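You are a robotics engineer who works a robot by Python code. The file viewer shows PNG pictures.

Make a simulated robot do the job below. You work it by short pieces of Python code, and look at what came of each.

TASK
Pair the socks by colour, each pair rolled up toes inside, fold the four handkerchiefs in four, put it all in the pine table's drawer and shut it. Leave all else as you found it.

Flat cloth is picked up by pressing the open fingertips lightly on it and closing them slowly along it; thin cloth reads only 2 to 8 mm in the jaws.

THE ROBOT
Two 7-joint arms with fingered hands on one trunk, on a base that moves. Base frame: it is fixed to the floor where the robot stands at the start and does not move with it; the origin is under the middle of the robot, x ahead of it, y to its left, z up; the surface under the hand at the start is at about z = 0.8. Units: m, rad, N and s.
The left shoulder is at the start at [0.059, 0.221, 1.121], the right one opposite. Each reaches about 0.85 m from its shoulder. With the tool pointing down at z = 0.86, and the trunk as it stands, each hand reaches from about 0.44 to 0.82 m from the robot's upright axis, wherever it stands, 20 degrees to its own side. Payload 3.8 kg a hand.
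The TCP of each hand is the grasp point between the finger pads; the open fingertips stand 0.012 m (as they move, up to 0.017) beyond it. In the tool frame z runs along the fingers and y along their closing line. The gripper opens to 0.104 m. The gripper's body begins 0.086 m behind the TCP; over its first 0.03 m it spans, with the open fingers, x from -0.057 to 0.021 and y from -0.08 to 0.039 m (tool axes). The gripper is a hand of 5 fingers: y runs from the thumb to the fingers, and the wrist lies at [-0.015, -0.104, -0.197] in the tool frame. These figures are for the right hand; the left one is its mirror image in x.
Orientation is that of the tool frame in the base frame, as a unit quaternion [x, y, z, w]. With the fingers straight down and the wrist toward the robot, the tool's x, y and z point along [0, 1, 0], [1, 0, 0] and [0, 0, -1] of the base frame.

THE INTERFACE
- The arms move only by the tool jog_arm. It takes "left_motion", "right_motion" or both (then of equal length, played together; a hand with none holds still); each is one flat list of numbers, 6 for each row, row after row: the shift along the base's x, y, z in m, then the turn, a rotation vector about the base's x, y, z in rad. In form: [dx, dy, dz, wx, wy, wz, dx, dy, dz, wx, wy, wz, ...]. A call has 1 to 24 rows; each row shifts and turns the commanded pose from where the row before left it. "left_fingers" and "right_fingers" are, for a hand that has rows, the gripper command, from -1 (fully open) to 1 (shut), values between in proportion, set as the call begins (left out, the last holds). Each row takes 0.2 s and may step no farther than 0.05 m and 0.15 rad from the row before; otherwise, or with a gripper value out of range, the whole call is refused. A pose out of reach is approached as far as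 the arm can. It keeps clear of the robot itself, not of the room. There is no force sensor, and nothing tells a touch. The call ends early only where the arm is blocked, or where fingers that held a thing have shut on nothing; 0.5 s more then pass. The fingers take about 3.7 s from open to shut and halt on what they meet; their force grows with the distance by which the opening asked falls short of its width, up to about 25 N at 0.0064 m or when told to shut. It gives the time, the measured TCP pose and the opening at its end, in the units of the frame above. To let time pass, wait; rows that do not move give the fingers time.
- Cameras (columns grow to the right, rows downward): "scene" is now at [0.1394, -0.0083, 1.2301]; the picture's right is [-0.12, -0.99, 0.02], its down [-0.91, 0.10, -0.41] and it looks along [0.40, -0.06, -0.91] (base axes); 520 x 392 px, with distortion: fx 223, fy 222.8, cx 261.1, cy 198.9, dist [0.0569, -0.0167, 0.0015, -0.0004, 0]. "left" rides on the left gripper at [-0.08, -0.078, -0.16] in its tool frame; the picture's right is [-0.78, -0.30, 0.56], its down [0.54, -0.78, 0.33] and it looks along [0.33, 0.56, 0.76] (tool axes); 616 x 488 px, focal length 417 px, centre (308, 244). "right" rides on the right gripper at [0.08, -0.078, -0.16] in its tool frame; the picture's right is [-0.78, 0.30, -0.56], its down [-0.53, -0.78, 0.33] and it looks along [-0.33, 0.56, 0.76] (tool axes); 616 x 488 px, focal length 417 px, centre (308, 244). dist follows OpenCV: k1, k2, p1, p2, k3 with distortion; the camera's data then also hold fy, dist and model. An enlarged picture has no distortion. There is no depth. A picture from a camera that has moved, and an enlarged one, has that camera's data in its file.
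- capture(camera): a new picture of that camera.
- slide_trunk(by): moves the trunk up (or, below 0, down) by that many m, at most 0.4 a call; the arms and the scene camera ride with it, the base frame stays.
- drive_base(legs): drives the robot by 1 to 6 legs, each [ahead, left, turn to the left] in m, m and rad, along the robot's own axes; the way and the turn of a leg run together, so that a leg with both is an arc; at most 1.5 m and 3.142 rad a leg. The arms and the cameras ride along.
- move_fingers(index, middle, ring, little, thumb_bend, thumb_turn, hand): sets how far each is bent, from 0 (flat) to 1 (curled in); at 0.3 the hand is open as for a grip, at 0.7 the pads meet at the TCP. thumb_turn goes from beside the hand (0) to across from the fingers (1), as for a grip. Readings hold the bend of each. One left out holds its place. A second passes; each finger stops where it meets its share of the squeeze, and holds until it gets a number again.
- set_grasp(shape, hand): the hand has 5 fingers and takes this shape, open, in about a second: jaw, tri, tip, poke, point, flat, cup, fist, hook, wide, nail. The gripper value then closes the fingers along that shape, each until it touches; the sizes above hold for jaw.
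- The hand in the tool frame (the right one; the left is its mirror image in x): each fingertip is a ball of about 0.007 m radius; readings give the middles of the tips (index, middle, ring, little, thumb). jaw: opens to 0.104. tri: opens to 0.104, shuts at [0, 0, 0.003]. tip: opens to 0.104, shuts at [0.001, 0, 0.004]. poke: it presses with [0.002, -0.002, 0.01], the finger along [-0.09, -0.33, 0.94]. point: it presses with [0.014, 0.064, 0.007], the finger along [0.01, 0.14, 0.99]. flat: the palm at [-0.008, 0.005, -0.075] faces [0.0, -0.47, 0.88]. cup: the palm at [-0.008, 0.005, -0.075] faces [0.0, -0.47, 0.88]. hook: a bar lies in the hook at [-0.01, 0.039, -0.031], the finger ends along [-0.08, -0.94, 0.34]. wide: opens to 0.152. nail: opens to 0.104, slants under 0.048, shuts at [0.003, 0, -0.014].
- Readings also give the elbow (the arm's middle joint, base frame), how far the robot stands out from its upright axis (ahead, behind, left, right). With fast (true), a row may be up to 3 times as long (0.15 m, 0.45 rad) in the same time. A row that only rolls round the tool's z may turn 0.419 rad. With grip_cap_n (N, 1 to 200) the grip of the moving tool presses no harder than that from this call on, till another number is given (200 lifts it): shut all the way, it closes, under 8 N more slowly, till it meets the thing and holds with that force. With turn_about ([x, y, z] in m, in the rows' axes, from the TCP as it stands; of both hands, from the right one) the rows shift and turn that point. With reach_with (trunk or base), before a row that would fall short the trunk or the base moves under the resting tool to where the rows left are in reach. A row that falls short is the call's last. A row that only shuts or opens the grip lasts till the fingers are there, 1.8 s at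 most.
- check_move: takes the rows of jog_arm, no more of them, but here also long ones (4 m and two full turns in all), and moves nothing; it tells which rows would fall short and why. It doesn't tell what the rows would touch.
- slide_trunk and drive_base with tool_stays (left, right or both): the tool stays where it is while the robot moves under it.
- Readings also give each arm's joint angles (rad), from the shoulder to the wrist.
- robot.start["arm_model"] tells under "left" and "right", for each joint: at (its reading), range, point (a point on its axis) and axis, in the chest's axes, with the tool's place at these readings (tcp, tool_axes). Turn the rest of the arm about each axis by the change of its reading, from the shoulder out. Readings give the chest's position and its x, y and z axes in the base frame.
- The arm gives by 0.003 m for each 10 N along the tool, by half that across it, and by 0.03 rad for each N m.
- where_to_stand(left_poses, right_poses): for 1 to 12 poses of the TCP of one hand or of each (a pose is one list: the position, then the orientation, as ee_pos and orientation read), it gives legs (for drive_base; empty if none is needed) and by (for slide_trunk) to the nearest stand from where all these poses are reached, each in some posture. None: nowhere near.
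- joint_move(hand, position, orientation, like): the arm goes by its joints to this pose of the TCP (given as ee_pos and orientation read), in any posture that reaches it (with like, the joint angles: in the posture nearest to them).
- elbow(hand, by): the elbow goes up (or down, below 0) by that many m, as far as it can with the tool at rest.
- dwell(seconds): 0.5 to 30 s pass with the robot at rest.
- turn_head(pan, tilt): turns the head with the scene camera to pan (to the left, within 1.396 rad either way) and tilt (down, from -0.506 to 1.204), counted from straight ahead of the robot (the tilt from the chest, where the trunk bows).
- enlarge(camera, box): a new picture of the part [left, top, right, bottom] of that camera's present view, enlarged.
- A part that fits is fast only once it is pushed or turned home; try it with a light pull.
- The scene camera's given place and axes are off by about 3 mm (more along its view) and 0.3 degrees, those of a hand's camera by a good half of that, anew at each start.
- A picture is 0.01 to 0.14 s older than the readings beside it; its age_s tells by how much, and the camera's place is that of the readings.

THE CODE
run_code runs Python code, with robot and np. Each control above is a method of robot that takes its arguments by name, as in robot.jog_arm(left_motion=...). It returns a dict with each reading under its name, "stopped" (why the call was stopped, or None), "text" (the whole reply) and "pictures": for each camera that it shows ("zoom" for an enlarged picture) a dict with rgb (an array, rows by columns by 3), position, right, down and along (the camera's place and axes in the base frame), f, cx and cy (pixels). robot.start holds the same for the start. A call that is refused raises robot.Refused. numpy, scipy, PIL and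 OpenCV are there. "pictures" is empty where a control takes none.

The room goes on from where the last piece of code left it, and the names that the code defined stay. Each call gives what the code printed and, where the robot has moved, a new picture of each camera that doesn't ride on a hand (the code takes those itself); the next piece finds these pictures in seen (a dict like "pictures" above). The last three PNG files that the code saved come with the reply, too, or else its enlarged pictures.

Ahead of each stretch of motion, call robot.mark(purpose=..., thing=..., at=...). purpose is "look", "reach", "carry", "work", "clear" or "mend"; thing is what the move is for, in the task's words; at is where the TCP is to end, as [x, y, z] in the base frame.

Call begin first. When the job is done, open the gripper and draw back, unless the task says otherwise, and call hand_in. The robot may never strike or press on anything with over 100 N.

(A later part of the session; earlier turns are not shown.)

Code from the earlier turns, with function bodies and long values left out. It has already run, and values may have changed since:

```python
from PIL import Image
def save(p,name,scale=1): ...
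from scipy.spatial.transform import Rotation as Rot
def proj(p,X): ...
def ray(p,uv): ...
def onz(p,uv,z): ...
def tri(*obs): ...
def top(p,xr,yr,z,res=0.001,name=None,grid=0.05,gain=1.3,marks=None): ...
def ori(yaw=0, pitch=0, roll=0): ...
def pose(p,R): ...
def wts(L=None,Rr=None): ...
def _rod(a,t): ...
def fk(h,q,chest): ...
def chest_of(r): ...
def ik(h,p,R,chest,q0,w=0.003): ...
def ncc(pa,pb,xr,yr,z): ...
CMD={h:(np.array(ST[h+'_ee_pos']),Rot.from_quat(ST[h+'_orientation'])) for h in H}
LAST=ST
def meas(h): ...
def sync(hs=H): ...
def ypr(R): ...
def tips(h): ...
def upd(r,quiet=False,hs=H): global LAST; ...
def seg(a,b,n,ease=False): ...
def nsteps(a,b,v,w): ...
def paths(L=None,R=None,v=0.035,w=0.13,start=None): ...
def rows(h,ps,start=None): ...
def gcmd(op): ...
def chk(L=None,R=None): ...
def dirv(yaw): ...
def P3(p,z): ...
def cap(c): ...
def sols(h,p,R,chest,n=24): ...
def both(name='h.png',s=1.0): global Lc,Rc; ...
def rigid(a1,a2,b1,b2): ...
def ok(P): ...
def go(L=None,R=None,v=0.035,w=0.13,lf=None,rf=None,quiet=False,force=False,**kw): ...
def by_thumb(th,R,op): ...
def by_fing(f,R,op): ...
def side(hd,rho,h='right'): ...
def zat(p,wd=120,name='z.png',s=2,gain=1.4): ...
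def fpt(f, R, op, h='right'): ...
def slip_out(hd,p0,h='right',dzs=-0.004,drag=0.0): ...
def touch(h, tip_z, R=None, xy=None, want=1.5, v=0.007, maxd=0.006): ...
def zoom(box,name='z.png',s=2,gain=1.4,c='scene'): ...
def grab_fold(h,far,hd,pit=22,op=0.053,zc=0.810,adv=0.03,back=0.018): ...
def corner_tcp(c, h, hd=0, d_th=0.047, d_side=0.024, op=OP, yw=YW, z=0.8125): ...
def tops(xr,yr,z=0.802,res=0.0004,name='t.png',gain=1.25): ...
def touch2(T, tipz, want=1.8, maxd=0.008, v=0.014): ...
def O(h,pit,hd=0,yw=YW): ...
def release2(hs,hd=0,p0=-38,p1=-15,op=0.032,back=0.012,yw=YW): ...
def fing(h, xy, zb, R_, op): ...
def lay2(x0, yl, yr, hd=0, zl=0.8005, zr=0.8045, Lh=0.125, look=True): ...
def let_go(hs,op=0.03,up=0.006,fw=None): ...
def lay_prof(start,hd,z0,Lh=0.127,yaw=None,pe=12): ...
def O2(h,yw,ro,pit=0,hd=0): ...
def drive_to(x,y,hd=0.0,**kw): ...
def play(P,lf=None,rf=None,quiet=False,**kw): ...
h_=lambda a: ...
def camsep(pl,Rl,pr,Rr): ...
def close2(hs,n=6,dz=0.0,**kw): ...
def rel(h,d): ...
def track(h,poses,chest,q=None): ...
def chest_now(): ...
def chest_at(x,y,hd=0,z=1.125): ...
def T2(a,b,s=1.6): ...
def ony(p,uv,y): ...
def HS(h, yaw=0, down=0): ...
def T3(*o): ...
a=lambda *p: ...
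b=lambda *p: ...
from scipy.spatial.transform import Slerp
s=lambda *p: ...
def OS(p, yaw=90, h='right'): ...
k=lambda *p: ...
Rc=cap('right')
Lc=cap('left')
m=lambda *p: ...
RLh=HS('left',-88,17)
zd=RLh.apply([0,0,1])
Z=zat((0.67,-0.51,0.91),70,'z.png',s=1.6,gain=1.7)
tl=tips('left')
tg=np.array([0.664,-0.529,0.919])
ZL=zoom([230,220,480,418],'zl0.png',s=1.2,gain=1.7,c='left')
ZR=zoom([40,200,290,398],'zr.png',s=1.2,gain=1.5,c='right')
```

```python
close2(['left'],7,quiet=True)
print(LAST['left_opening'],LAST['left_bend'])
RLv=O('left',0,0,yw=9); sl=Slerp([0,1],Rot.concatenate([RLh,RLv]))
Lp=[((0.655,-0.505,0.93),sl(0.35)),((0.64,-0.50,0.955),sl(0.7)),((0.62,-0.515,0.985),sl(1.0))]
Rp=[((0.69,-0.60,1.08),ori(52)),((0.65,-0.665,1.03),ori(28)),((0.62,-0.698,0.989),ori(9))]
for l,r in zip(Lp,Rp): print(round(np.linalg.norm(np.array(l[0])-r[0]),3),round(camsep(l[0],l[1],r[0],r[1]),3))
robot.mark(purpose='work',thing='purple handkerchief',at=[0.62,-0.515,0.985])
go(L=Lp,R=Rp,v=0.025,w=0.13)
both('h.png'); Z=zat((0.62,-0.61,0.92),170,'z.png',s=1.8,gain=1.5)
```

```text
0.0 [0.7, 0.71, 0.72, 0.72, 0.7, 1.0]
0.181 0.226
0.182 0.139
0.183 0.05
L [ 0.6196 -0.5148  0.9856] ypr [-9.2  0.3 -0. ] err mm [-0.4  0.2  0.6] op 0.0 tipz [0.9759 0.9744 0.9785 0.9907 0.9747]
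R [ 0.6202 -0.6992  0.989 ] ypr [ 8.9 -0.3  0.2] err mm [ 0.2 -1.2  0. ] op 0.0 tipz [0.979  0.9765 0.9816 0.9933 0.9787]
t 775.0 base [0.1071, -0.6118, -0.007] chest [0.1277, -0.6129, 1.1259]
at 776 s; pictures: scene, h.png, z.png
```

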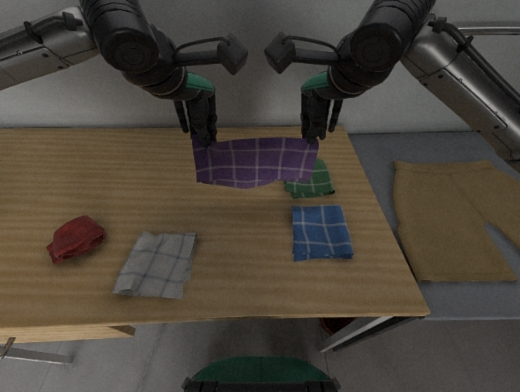

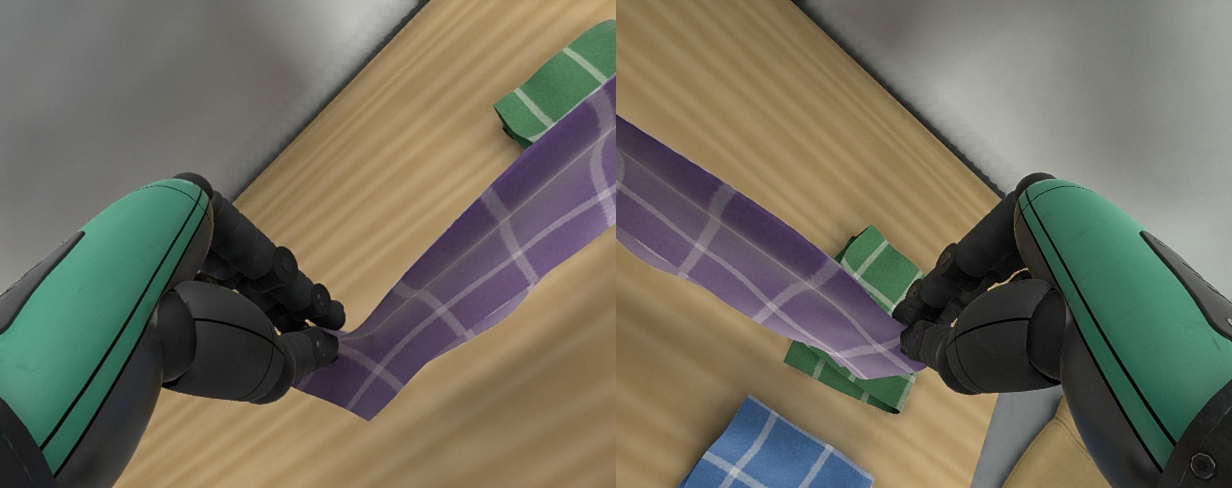

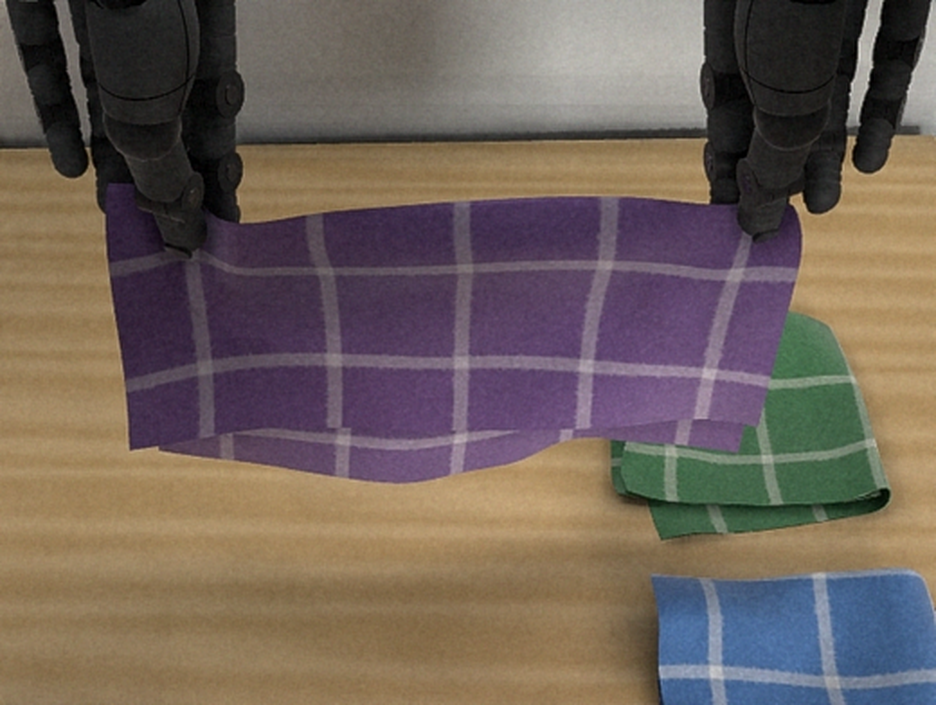

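```python
robot.mark(purpose='carry',thing='purple handkerchief',at=[0.59,0.245,0.96])
drive_to(0.06,0.07,0)
S=cap('scene'); Image.fromarray(np.clip(S['rgb']*1.3,0,255).astype('uint8')).resize((1040,784),Image.LANCZOS).save('s.png')
top(S,(0.25,0.96),(-0.5,0.5),0.802,0.001,'t.png'); both('h.png')
```

```text
L [0.5703 0.187  0.9855] ypr [-9.   0.2 -0.1] err mm [0. 0. 0.] op 0.0 tipz [0.9758 0.9743 0.9784 0.9905 0.9745]
R [0.5717 0.0029 0.989 ] ypr [ 9.2 -0.2  0.1] err mm [0. 0. 0.] op 0.0 tipz [0.979  0.9765 0.9817 0.9935 0.9787]
t 780.4 base [0.054, 0.0843, -0.004] chest [0.0789, 0.0874, 1.1259]
at 781 s; pictures: scene, s.png, t.png, h.png
```

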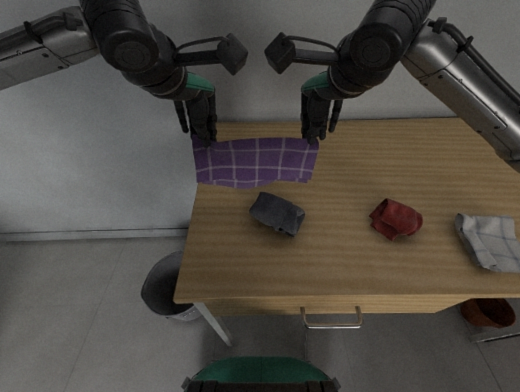

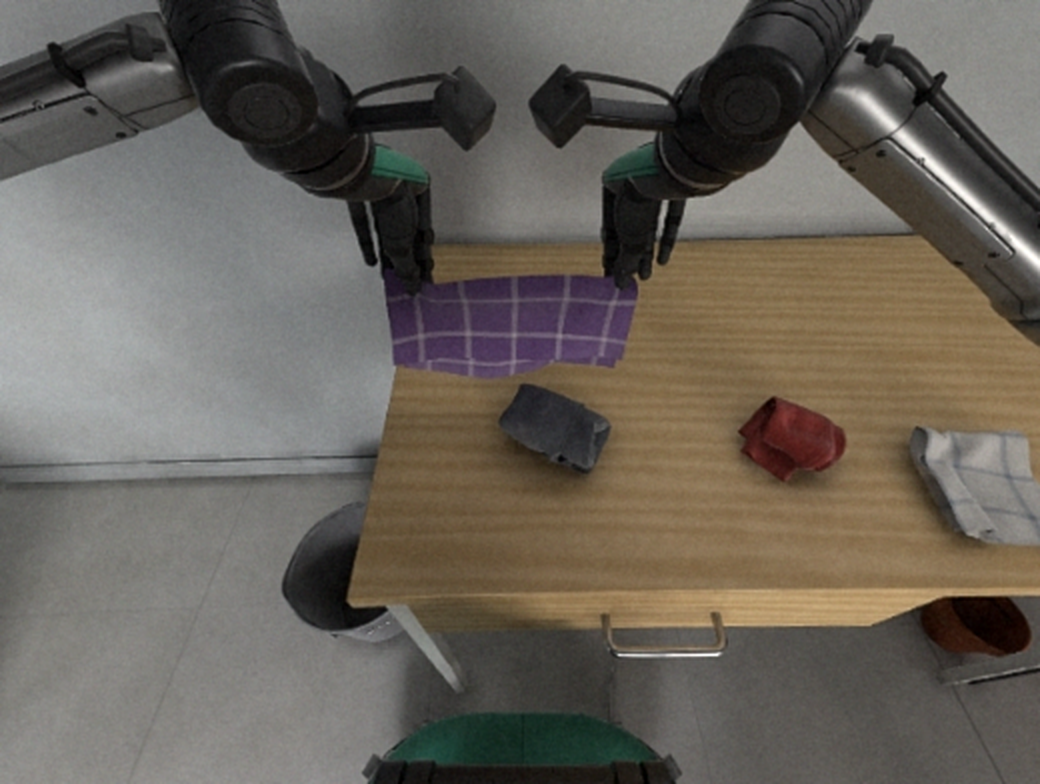

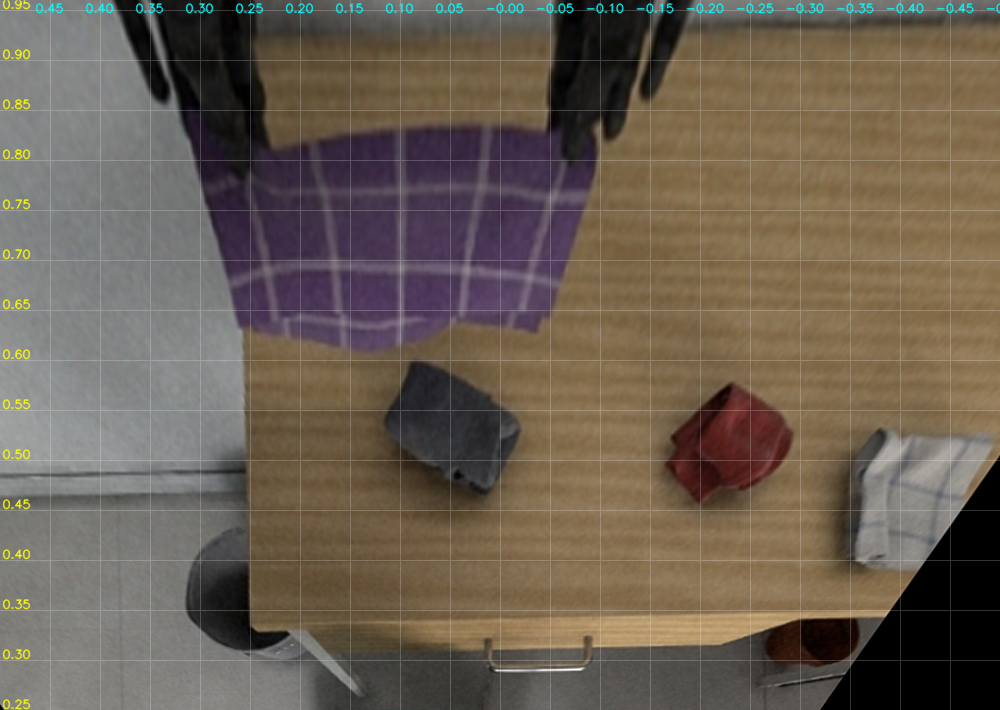

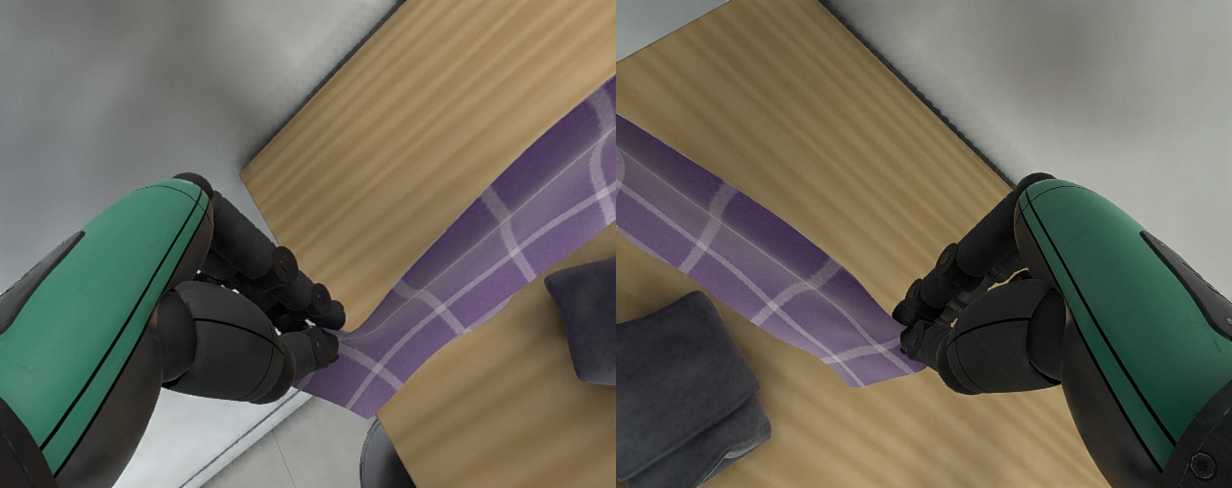

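```python
Z=zat((0.60,0.12,0.88),160,'z.png',s=1.6,gain=1.5)
print('edge',onz(Lc,(241,177),0.802),onz(Lc,(378,418),0.802),onz(Lc,(415,487),0.802))
print('grey far',onz(Lc,(546,280),0.825),onz(Rc,(703-616,292),0.825))
```

```text
edge [0.9067 0.2581 0.802 ] [0.5639 0.2539 0.802 ] [0.509  0.2548 0.802 ]
grey far [0.5675 0.0857 0.825 ] [0.5718 0.0886 0.825 ]
at 781 s; pictures: z.png
```

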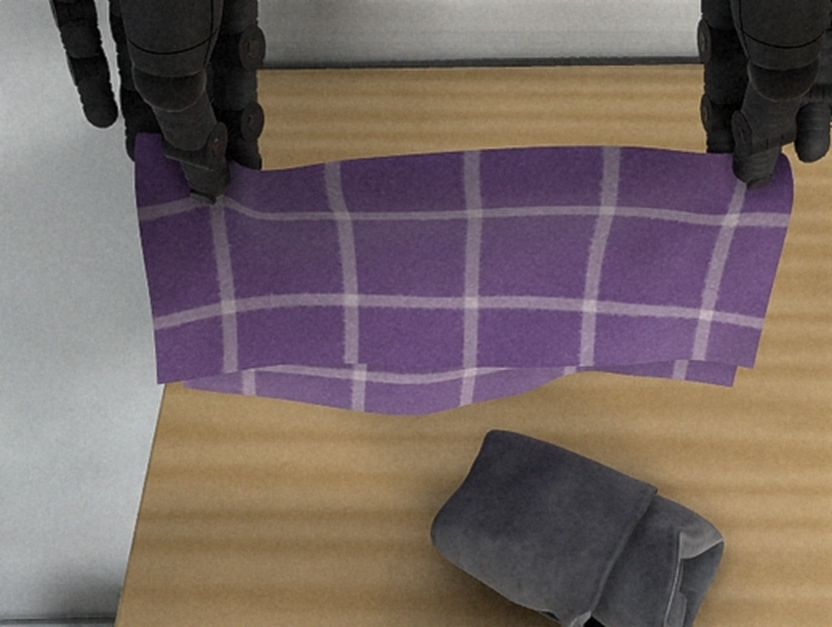

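```python
print(T3((Z,a(157,383)),(Lc,(369,420))))
prof=[(0.0,0.14,0),(0.016,0.119,0),(0.053,0.098,3),(0.098,0.055,8),(0.126,0.026,13),(0.135,0.016,16)]
go(L=[((0.612+p_,0.247+0.001*p_/0.13,0.8005+q_),O('left',c,0,yw=7)) for p_,q_,c in prof],R=[((0.614+p_,0.056+0.001*p_/0.13,0.8045+q_),O('right',c,0,yw=7)) for p_,q_,c in prof],v=0.018)
both('h.png'); Z=zat((0.67,0.15,0.80),140,'z.png',s=1.6)
top(Z,(0.56,0.80),(-0.02,0.32),0.803,0.0004,'t.png')
```

```text
(array([0.5436, 0.2231, 0.8959]), array([0.0004, 0.0004]))
L [0.746  0.2459 0.8172] ypr [-7.2 16.1 -2.1] err mm [-1.  -2.1  0.7] op 0.0 tipz [0.8079 0.8057 0.8093 0.8197 0.8089]
R [0.7481 0.0595 0.8214] ypr [ 7.5 15.9  1.9] err mm [-0.9  2.5  0.9] op 0.0 tipz [0.8113 0.8071 0.8131 0.8235 0.813 ]
t 785.4 base [0.054, 0.0841, -0.004] chest [0.0786, 0.0867, 1.126]
at 785 s; pictures: scene, h.png, z.png, t.png
```

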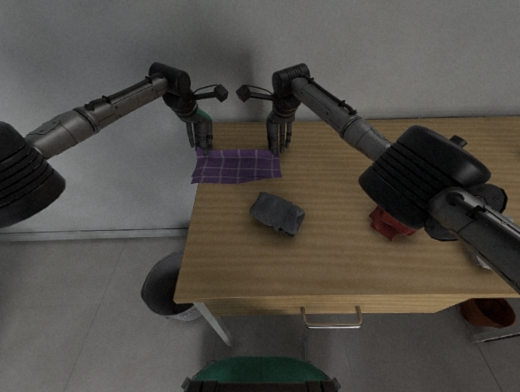

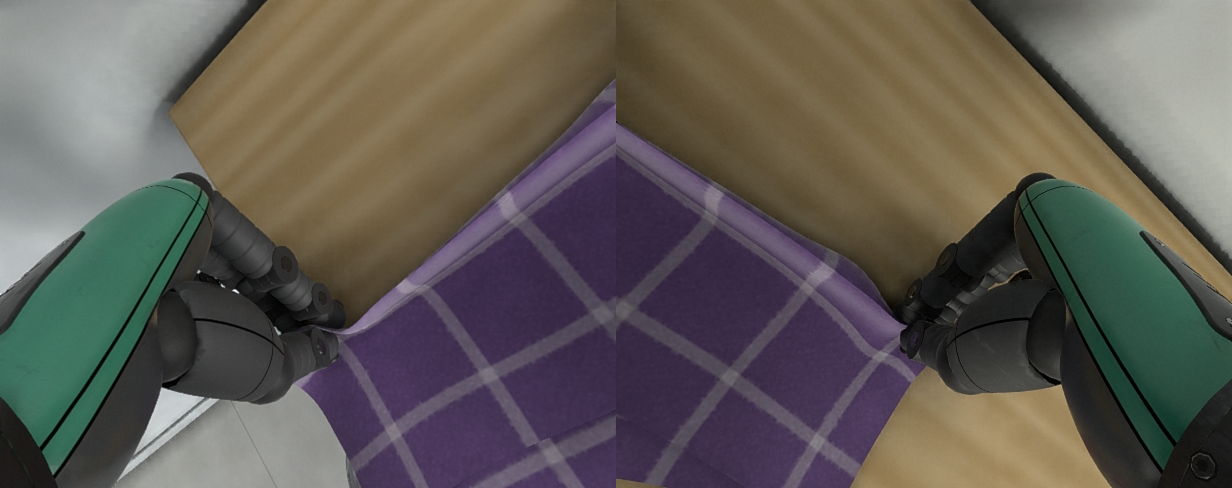

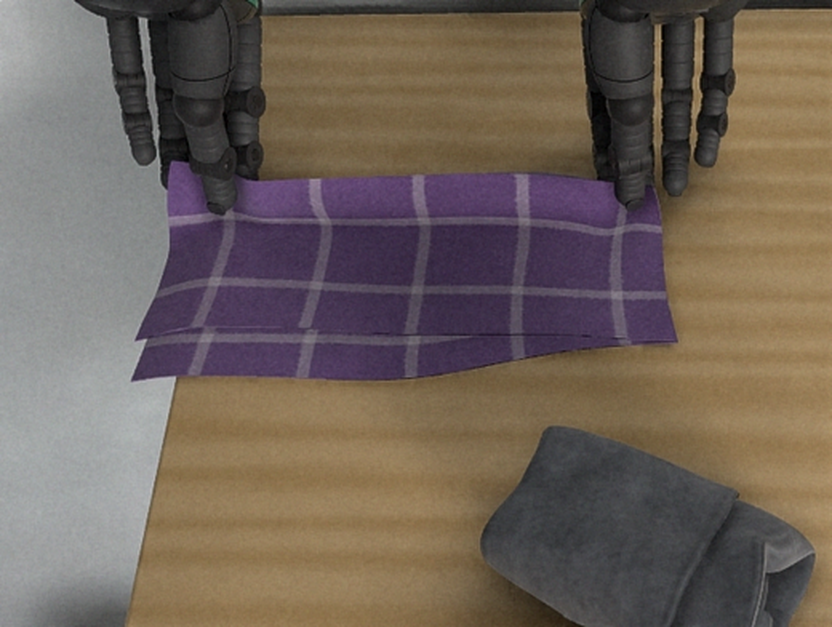

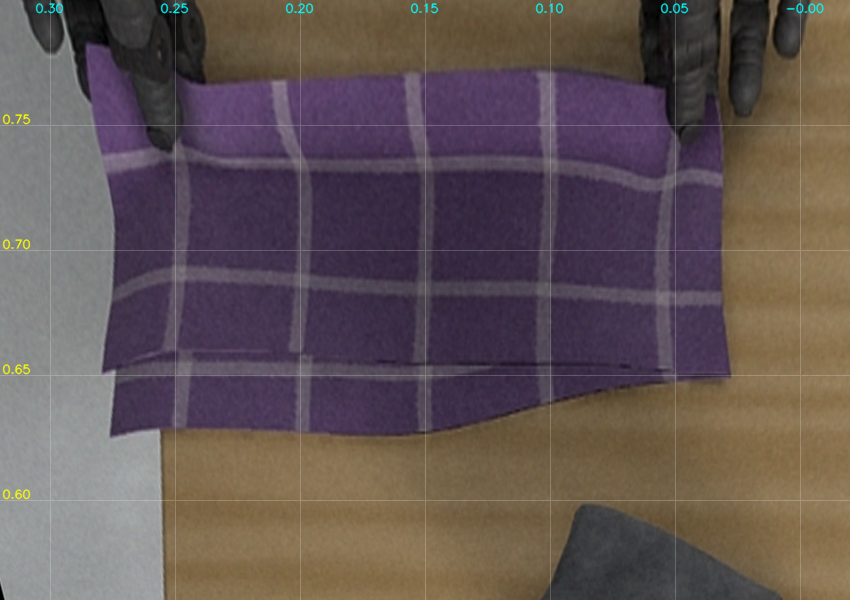

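```python
robot.mark(purpose='clear',thing='purple handkerchief',at=[0.75,0.26,0.86])
let_go(['left','right'],0.03,0.006,fw=np.array([0.008,0,0]))
go(L=[rel('left',[0.006,0,0.02]),(CMD['left'][0]+[-0.01,0.02,0.05],O('left',2,0,yw=18))],R=[rel('right',[0.006,0,0.02]),(CMD['right'][0]+[-0.03,-0.04,0.06],O('right',2,0,yw=10))],v=0.02,quiet=True)
Z=zat((0.67,0.15,0.80),140,'z.png',s=1.6); top(Z,(0.56,0.82),(-0.02,0.32),0.803,0.0004,'t.png'); both('h.png')
print(LAST['left_joint angles'])
for bx,by in [(0.054,0.084),(0.09,0.084)]:
    ch=chest_at(bx,by); print(bx,by)
    track('left',[((0.72,0.30,0.86),ori(-45,-20)),((0.705,0.315,0.81),ori(-76,-45)),((0.705,0.25,0.805),ori(-76,-45)),((0.70,0.15,0.90),ori(-85,0)),((0.70,0.045,0.83),OS(40,82,'left')),((0.70,0.015,0.85),OS(35,82,'left'))],ch)
```

```text
L [0.7546 0.2479 0.8223] ypr [-7.3 16.1 -1.9] err mm [-0.4 -0.1 -0.2] op 0.0287 tipz [0.8052 0.8052 0.8074 0.8187 0.8189]
R [0.7565 0.056  0.8264] ypr [ 7.4 16.   2.2] err mm [-0.5 -1.  -0.1] op 0.0304 tipz [0.8099 0.809  0.812  0.824  0.8231]
t 786.7 base [0.0541, 0.0841, -0.004] chest [0.0788, 0.0869, 1.1265]
CHECK: right hand would fall short: row 2 (row 2: the arm is stretched; short by 0.011 m and 0.0 rad; another posture of the arm reaches the last pose; with reach_with the robot looks for a place from which the rows are in reach)
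Traceback (most recent call last):
  File "code285", line 3, in <module>
    go(L=[rel('left',[0.006,0,0.02]),(CMD['left'][0]+[-0.01,0.02,0.05],O('left',2,0,yw=18))],R=[rel('right',[0.006,0,0.02]),(CMD['right'][0]+[-0.03,-0.04,0.06],O('right',2,0,yw=10))],v=0.02,quiet=True)
    ~~^^^^^^^^^^^^^^^^^^^^^^^^^^^^^^^^^^^^^^^^^^^^^^^^^^^^^^^^^^^^^^^^^^^^^^^^^^^^^^^^^^^^^^^^^^^^^^^^^^^^^^^^^^^^^^^^^^^^^^^^^^^^^^^^^^^^^^^^^^^^^^^^^^^^^^^^^^^^^^^^^^^^^^^^^^^^^^^^^^^^^^^^^^^^^^^^^^^
  File "code16", line 12, in go
    if not force and not ok(P): raise RuntimeError('out of reach')
                                ^^^^^^^^^^^^^^^^^^^^^^^^^^^^^^^^^^
RuntimeError: out of reach
at 787 s; pictures: scene
```

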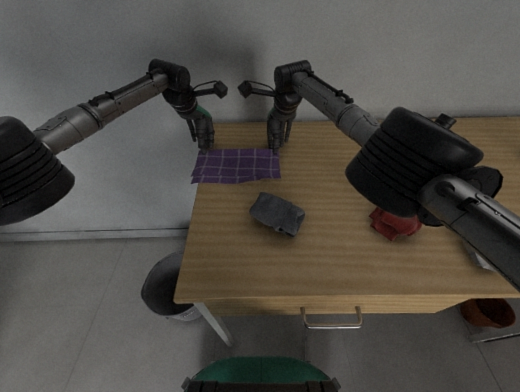

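```python
pl0,pr0=CMD['left'][0].copy(),CMD['right'][0].copy()
go(L=[(pl0+[0.003,0,0.022],O('left',10,0,yw=7)),(pl0+[-0.01,0.02,0.05],O('left',0,0,yw=18))],R=[(pr0+[0.003,0,0.022],O('right',9,0,yw=7)),(pr0+[-0.04,-0.06,0.07],O('right',0,0,yw=10))],v=0.02,quiet=True)
Z=zat((0.67,0.15,0.80),140,'z.png',s=1.6); top(Z,(0.56,0.82),(-0.02,0.32),0.803,0.0004,'t.png'); both('h.png')
print(LAST['left_joint angles'])
for bx,by in [(0.054,0.084),(0.09,0.084)]:
    ch=chest_at(bx,by); print(bx,by)
    track('left',[((0.72,0.30,0.86),ori(-45,-20)),((0.705,0.315,0.81),ori(-76,-45)),((0.705,0.25,0.805),ori(-76,-45)),((0.70,0.15,0.90),ori(-85,0)),((0.70,0.045,0.83),OS(40,82,'left')),((0.70,0.015,0.85),OS(35,82,'left'))],ch)
```

```text
[1.527, 0.684, -1.37, 1.276, 1.203, -0.965, 0.321]
0.054 0.084
[0.72 0.3  0.86] [ 1.15  0.86 -0.97  1.32  1.75 -0.73 -0.7 ] err 0.0002 elbow [0.295 0.511 1.014]
[0.705 0.315 0.81 ] [ 1.24  0.41 -0.6   0.2   2.17 -1.53 -1.9 ] err 0.0147 elbow [0.364 0.407 1.007]
[0.705 0.25  0.805] [ 1.24  0.31 -0.61  0.19  2.17 -1.48 -1.9 ] err 0.0031 elbow [0.372 0.378 1.002]
[0.7  0.15 0.9 ] [ 1.49  0.27 -1.02  0.78  1.62 -1.41 -1.08] err 0.0002 elbow [0.396 0.36  1.062]
[0.7   0.045 0.83 ] [ 1.61 -0.37 -1.45  0.2   1.28 -1.34 -0.89] err 0.029 elbow [0.372 0.172 1.087]
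[0.7   0.015 0.85 ] [ 1.65 -0.37 -1.51  0.23  1.43 -1.31 -0.86] err 0.0311 elbow [0.373 0.172 1.097]
0.09 0.084
[0.72 0.3  0.86] [ 1.12  1.   -1.03  1.51  1.76 -0.65 -0.62] err 0.0002 elbow [0.303 0.537 1.026]
[0.705 0.315 0.81 ] [ 1.06  0.55 -0.63  0.54  2.28 -1.49 -1.8 ] err 0.0004 elbow [0.364 0.442 0.974]
[0.705 0.25  0.805] [ 0.96  0.53 -0.63  0.78  2.28 -1.31 -1.72] err 0.0001 elbow [0.349 0.439 0.951]
[0.7  0.15 0.9 ] [ 1.42  0.42 -1.03  1.1   1.63 -1.38 -0.93] err 0.0001 elbow [0.416 0.402 1.044]
[0.7   0.045 0.83 ] [ 1.6  -0.37 -1.48  0.25  1.3  -1.42 -0.83] err 0.0081 elbow [0.408 0.172 1.085]
[0.7   0.015 0.85 ] [ 1.65 -0.37 -1.51  0.28  1.43 -1.39 -0.81] err 0.0104 elbow [0.409 0.172 1.096]
at 789 s; pictures: scene, z.png, t.png, h.png
```

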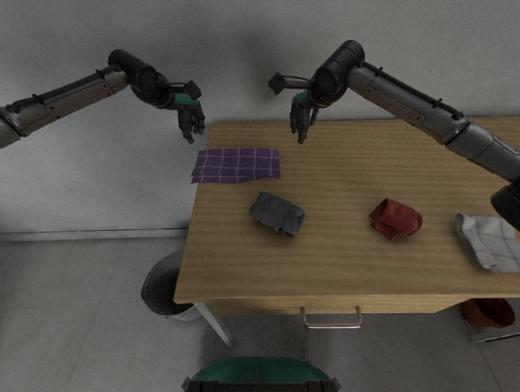

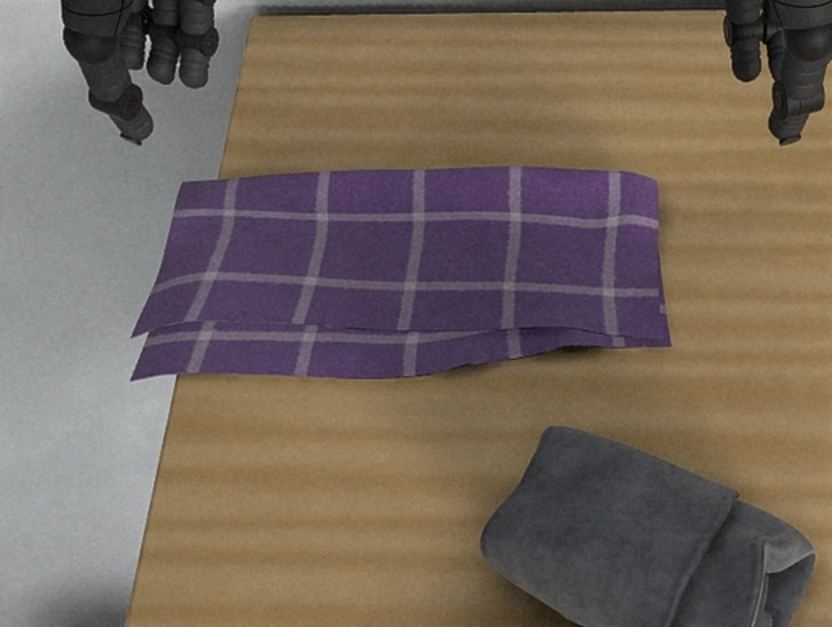

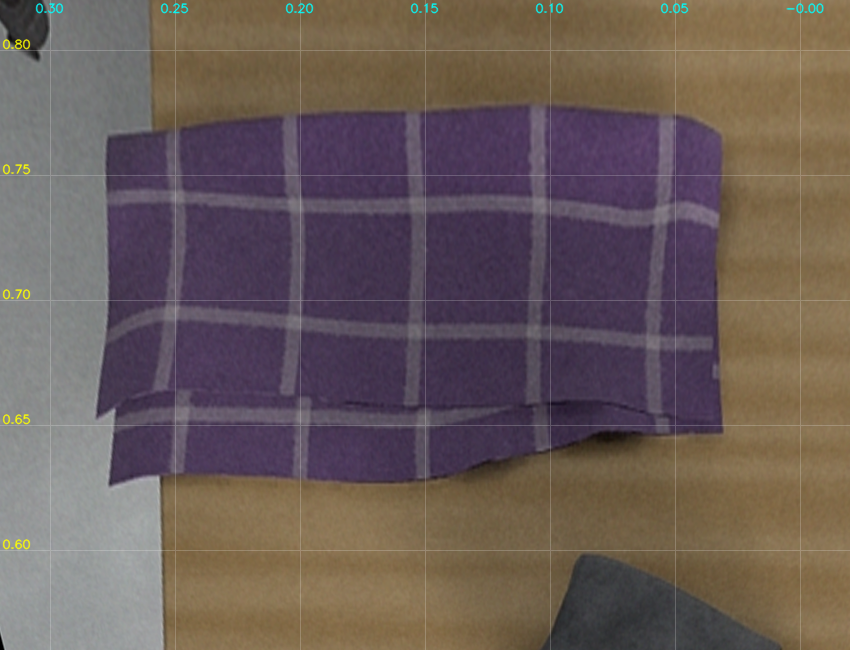

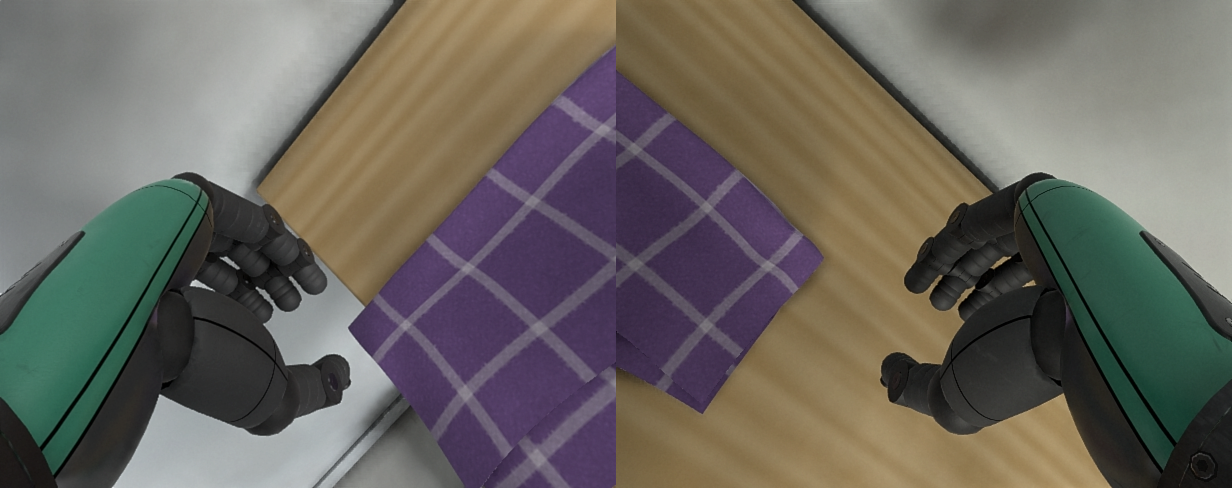

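```python
ch=chest_at(0.095,0.05)
track('left',[((0.70,0.31,0.86),ori(-45,-20)),((0.688,0.315,0.81),ori(-78,-45)),((0.688,0.25,0.805),ori(-78,-45)),((0.688,0.15,0.90),ori(-85,0)),((0.688,0.045,0.83),OS(40,82,'left')),((0.688,0.015,0.85),OS(35,82,'left'))],ch)
RP=ori(-78,-45)
robot.mark(purpose='reach',thing='purple handkerchief',at=[0.688,0.315,0.815])
go(L=[((0.70,0.32,0.87),ori(-48,-20)),((0.652,0.352,0.845),RP)],R=[((0.64,-0.08,0.91),O('right',0,0,yw=10)),((0.56,-0.14,0.92),O('right',0,0,yw=10))],v=0.035,w=0.14,lf=gcmd(0.044),quiet=True)
drive_to(0.094,0.05,0)
go(L=[((0.688,0.312,0.814),RP)],v=0.015)
Z=zat((0.69,0.275,0.80),80,'z.png',s=1.6); Lc=cap('left'); ZL=zoom([236,230,456,404],'zl.png',s=1.6,gain=1.3,c='left'); print(np.round(tips('left'),4))
```

```text
[0.7  0.31 0.86] [ 1.04  1.13 -0.98  1.56  1.9  -0.66 -0.75] err 0.0002 elbow [0.277 0.525 1.036]
[0.688 0.315 0.81 ] [ 1.06  0.61 -0.67  0.51  2.33 -1.58 -1.84] err 0.0005 elbow [0.362 0.423 0.979]
[0.688 0.25  0.805] [ 0.93  0.62 -0.66  0.81  2.34 -1.38 -1.75] err 0.0001 elbow [0.342 0.426 0.955]
[0.688 0.15  0.9  ] [ 1.38  0.54 -1.01  1.23  1.66 -1.39 -0.92] err 0.0001 elbow [0.404 0.401 1.038]
[0.688 0.045 0.83 ] [ 1.56 -0.11 -1.43  0.69  1.23 -1.51 -0.67] err 0.0001 elbow [0.437 0.211 1.07 ]
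[0.688 0.015 0.85 ] [ 1.59 -0.15 -1.38  0.65  1.27 -1.49 -0.67] err 0.0 elbow [0.436 0.199 1.079]
L [0.6914 0.3183 0.8457] ypr [-78.  -44.8   0.1] err mm [0. 0. 0.] op 0.0418 tipz [0.8568 0.8565 0.8593 0.8693 0.8151]
R [ 0.5992 -0.1736  0.9204] ypr [10.1 -0.   0.2] err mm [0. 0. 0.] op 0.0304 tipz [0.9097 0.9092 0.9129 0.9264 0.9104]
t 792.6 base [0.0973, 0.0515, -0.001] chest [0.1185, 0.0541, 1.1256]
L [0.6883 0.3118 0.8134] ypr [-77.9 -44.8   0.2] err mm [ 0.3 -0.2 -0.6] op 0.0418 tipz [0.8245 0.8243 0.827  0.837  0.7828]
t 793.7 base [0.0972, 0.0516, -0.001] chest [0.119, 0.0536, 1.1253]
[[0.687  0.2881 0.8315]
 [0.7042 0.2914 0.8313]
 [0.7191 0.2977 0.834 ]
 [0.7334 0.308  0.844 ]
 [0.6846 0.331  0.7898]]
at 794 s; pictures: scene, z.png, zl.png
```

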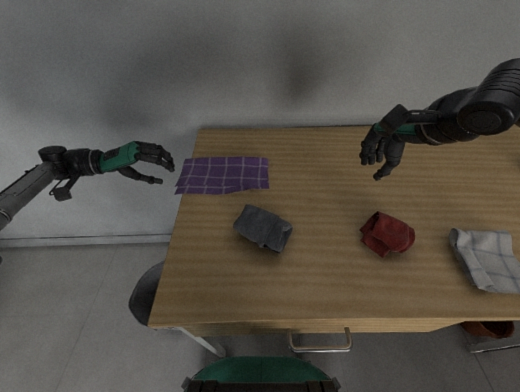

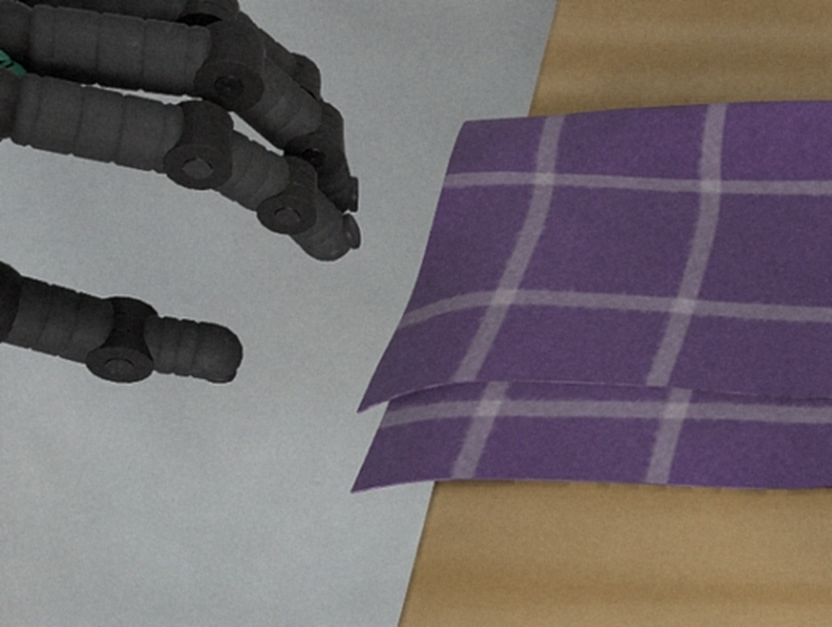

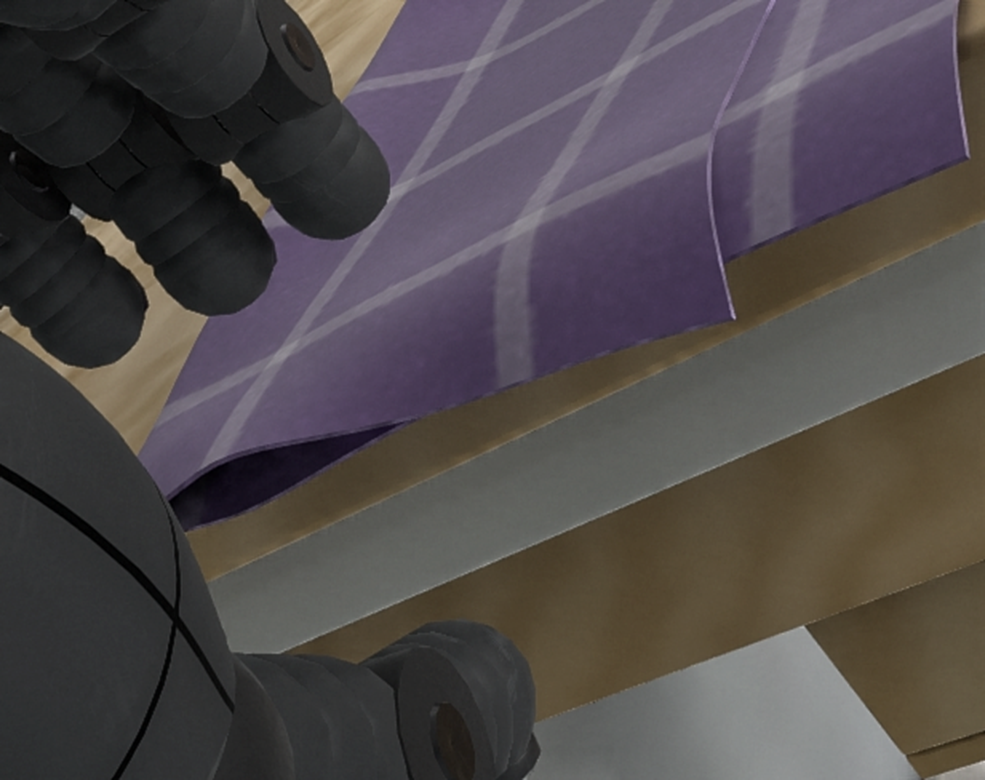

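```python
print('top corner',T3((Z,a(357,413)),(ZL,a(735,319))),'bot corner',T3((Z,a(351,492)),(ZL,a(968,157))))
print('s1 end',T3((Z,a(401,320)),(ZL,a(515,385))),'bot s1',T3((Z,a(382,420)),(ZL,a(772,240))))
print('edge',np.round(onz(Z,a(434,485),0.802),4),np.round(onz(Z,a(530,113),0.802),4),np.round(onz(ZL,a(975,25),0.801),4))
print([list(np.round(ony(ZL,a(*uv),0.275),4)) for uv in [(410,422),(300,480),(190,530)]])
```

```text
top corner (array([0.6604, 0.285 , 0.7938]), array([0.0006, 0.0006])) bot corner (array([0.6312, 0.2788, 0.7965]), array([0.0006, 0.0006]))
s1 end (array([0.6919, 0.2798, 0.7959]), array([0.001, 0.001])) bot s1 (array([0.6553, 0.2764, 0.7967]), array([0.0007, 0.0007]))
edge [0.6295 0.2558 0.802 ] [0.7707 0.2586 0.802 ] [0.6281 0.258  0.801 ]
[[np.float64(0.7103), np.float64(0.275), np.float64(0.7947)], [np.float64(0.7304), np.float64(0.275), np.float64(0.794)], [np.float64(0.7514), np.float64(0.275), np.float64(0.7943)]]
at 794 s; pictures: none, as the robot has not moved
```

```python
op=0.044
go(L=[(by_thumb((0.686,0.298,0.785),RP,op),RP),(by_thumb((0.689,0.2672,0.785),RP,op),RP)],v=0.012,quiet=True)
print(np.round(tips('left')[4],4))
th=[(0.2672,0.790,0.041),(0.267,0.795,0.035),(0.2665,0.800,0.029),(0.2655,0.805,0.023),(0.2635,0.808,0.017),(0.262,0.8095,0.013)]
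play({'left':[(by_thumb((0.689,y,z),RP,o),RP) for y,z,o in th]},lf=gcmd(0.013))
print(np.round(tips('left'),4),LAST['left_bend'])
Z=zat((0.69,0.265,0.81),70,'z.png',s=1.6); ZL=zoom([246,240,446,398],'zl.png',s=1.4,gain=1.4,c='left')
```

```text
[0.6897 0.2677 0.7835]
L [0.6913 0.2546 0.8205] ypr [-77.9 -44.8   0.2] err mm [ 0.8 -0.1 -0.7] op 0.0136 tipz [0.8196 0.8197 0.8218 0.8326 0.8045]
t 797.0 base [0.0972, 0.0515, -0.001] chest [0.1191, 0.0536, 1.1253]
[[0.6881 0.2427 0.8266]
 [0.7052 0.245  0.8267]
 [0.7199 0.2523 0.8288]
 [0.7324 0.2622 0.8396]
 [0.6904 0.2608 0.8115]] [0.67, 0.66, 0.67, 0.67, 0.65, 1.0]
at 797 s; pictures: scene, z.png, zl.png
```

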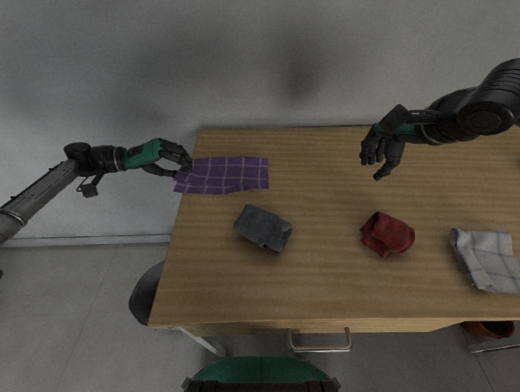

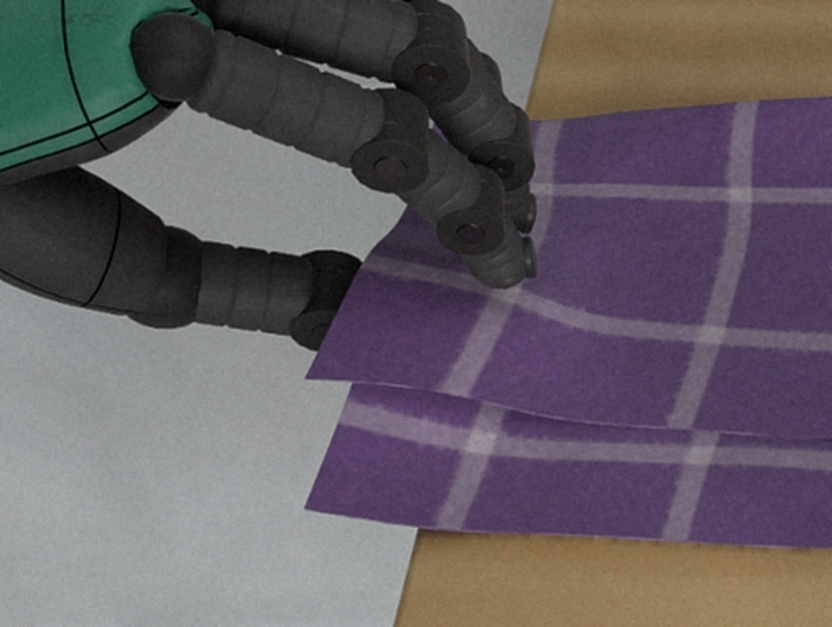

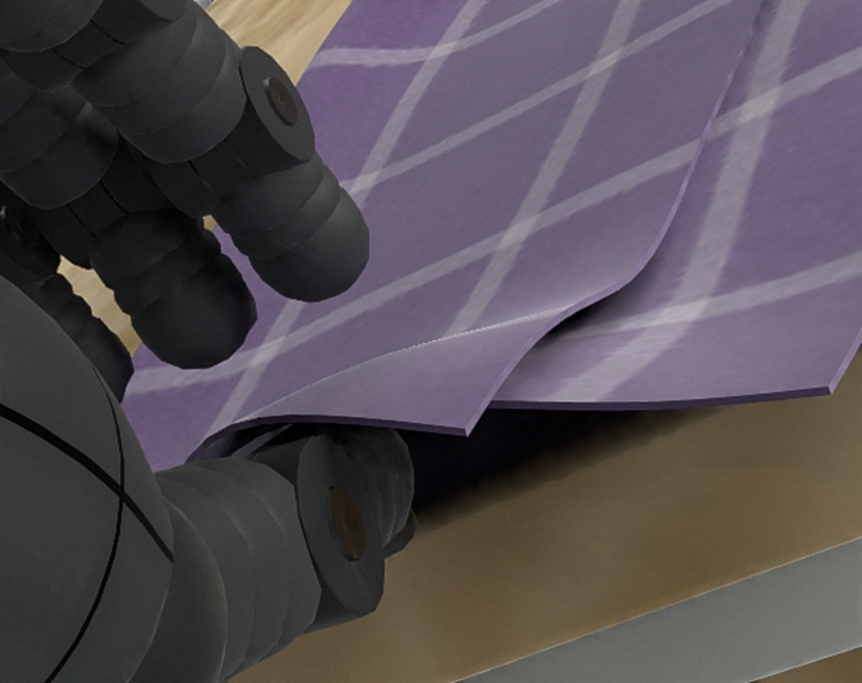

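```python
r=robot.move_fingers(index=0.72,middle=0.68,ring=0.65,little=0.63,thumb_bend=0.71,hand='left'); upd(r,True)
print(LAST['left_bend'],np.round(LAST['left_fingertips'],4))
ZL=zoom([246,240,446,398],'zl.png',s=1.2,gain=1.4,c='left')
robot.mark(purpose='work',thing='purple handkerchief',at=[0.69,0.045,0.83])
go(L=[((0.691,0.238,0.852),ori(-82,-33)),((0.691,0.203,0.883),ori(-86,-16)),((0.691,0.160,0.894),ori(-89,0))],v=0.02,w=0.12)
Z=zat((0.69,0.15,0.84),110,'z.png',s=1.6); both('h.png')
```

```text
[0.71, 0.68, 0.66, 0.63, 0.7, 1.0] [[-0.0063  0.0064  0.0025]
 [ 0.0112  0.0091  0.0036]
 [ 0.0274  0.0141 -0.0007]
 [ 0.0413  0.0188 -0.0117]
 [-0.0008 -0.008   0.0024]]
L [0.6917 0.1589 0.8935] ypr [-88.9   0.1   0. ] err mm [ 0.7 -1.1 -0.5] op 0.0 tipz [0.8854 0.8829 0.8872 0.8982 0.8841]
t 800.2 base [0.0972, 0.0515, -0.001] chest [0.1192, 0.0525, 1.1254]
at 801 s; pictures: scene, zl.png, z.png, h.png
```

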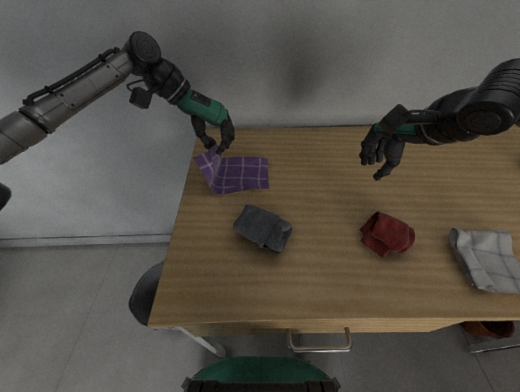

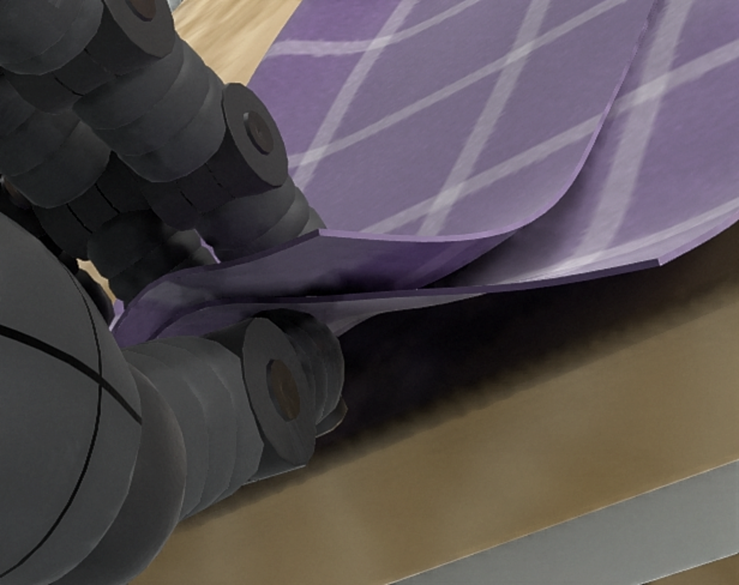

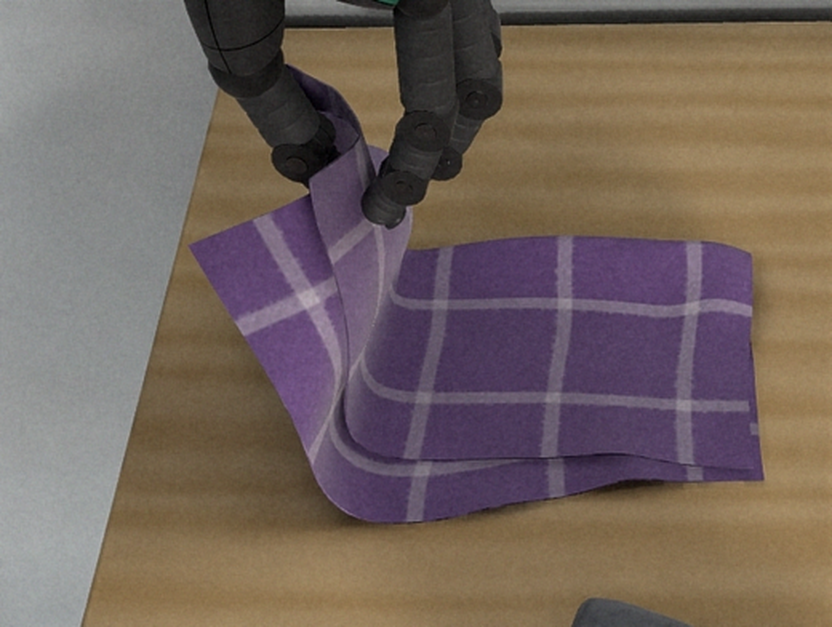

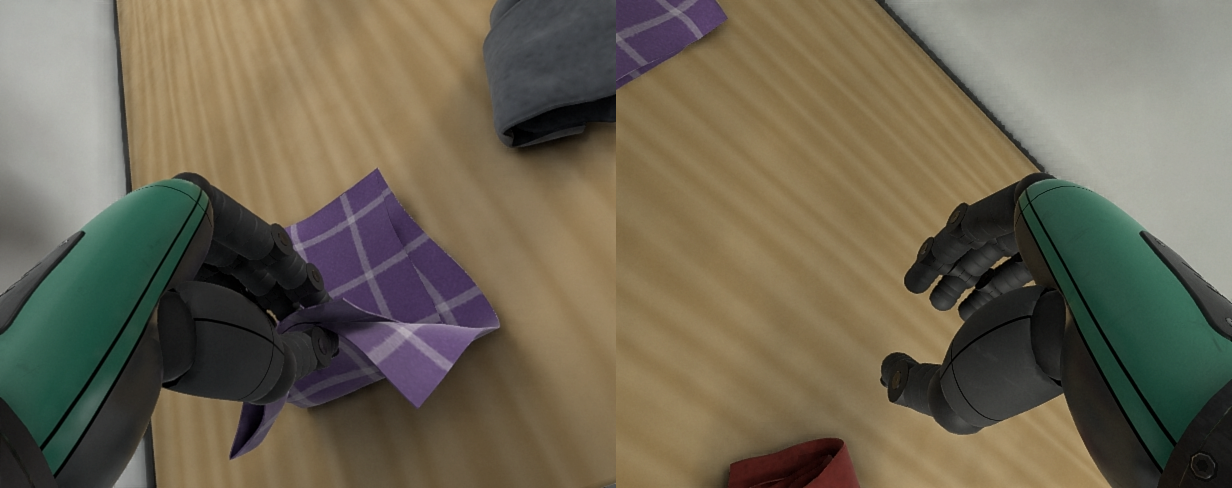

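```python
go(L=[((0.691,0.115,0.881),OS(20,88,'left')),((0.691,0.074,0.854),OS(36,86,'left')),((0.691,0.048,0.829),OS(46,86,'left'))],v=0.022,w=0.13)
Z=zat((0.70,0.09,0.82),100,'z.png',s=1.6); both('h.png')
```

```text
L [0.6911 0.0473 0.8298] ypr [-84.2  46.2   4.4] err mm [ 0.1 -0.7  0.8] op 0.0 tipz [0.818  0.8143 0.8146 0.8195 0.8269]
t 802.8 base [0.0972, 0.0514, -0.001] chest [0.1187, 0.0526, 1.1257]
at 803 s; pictures: scene, z.png, h.png
```

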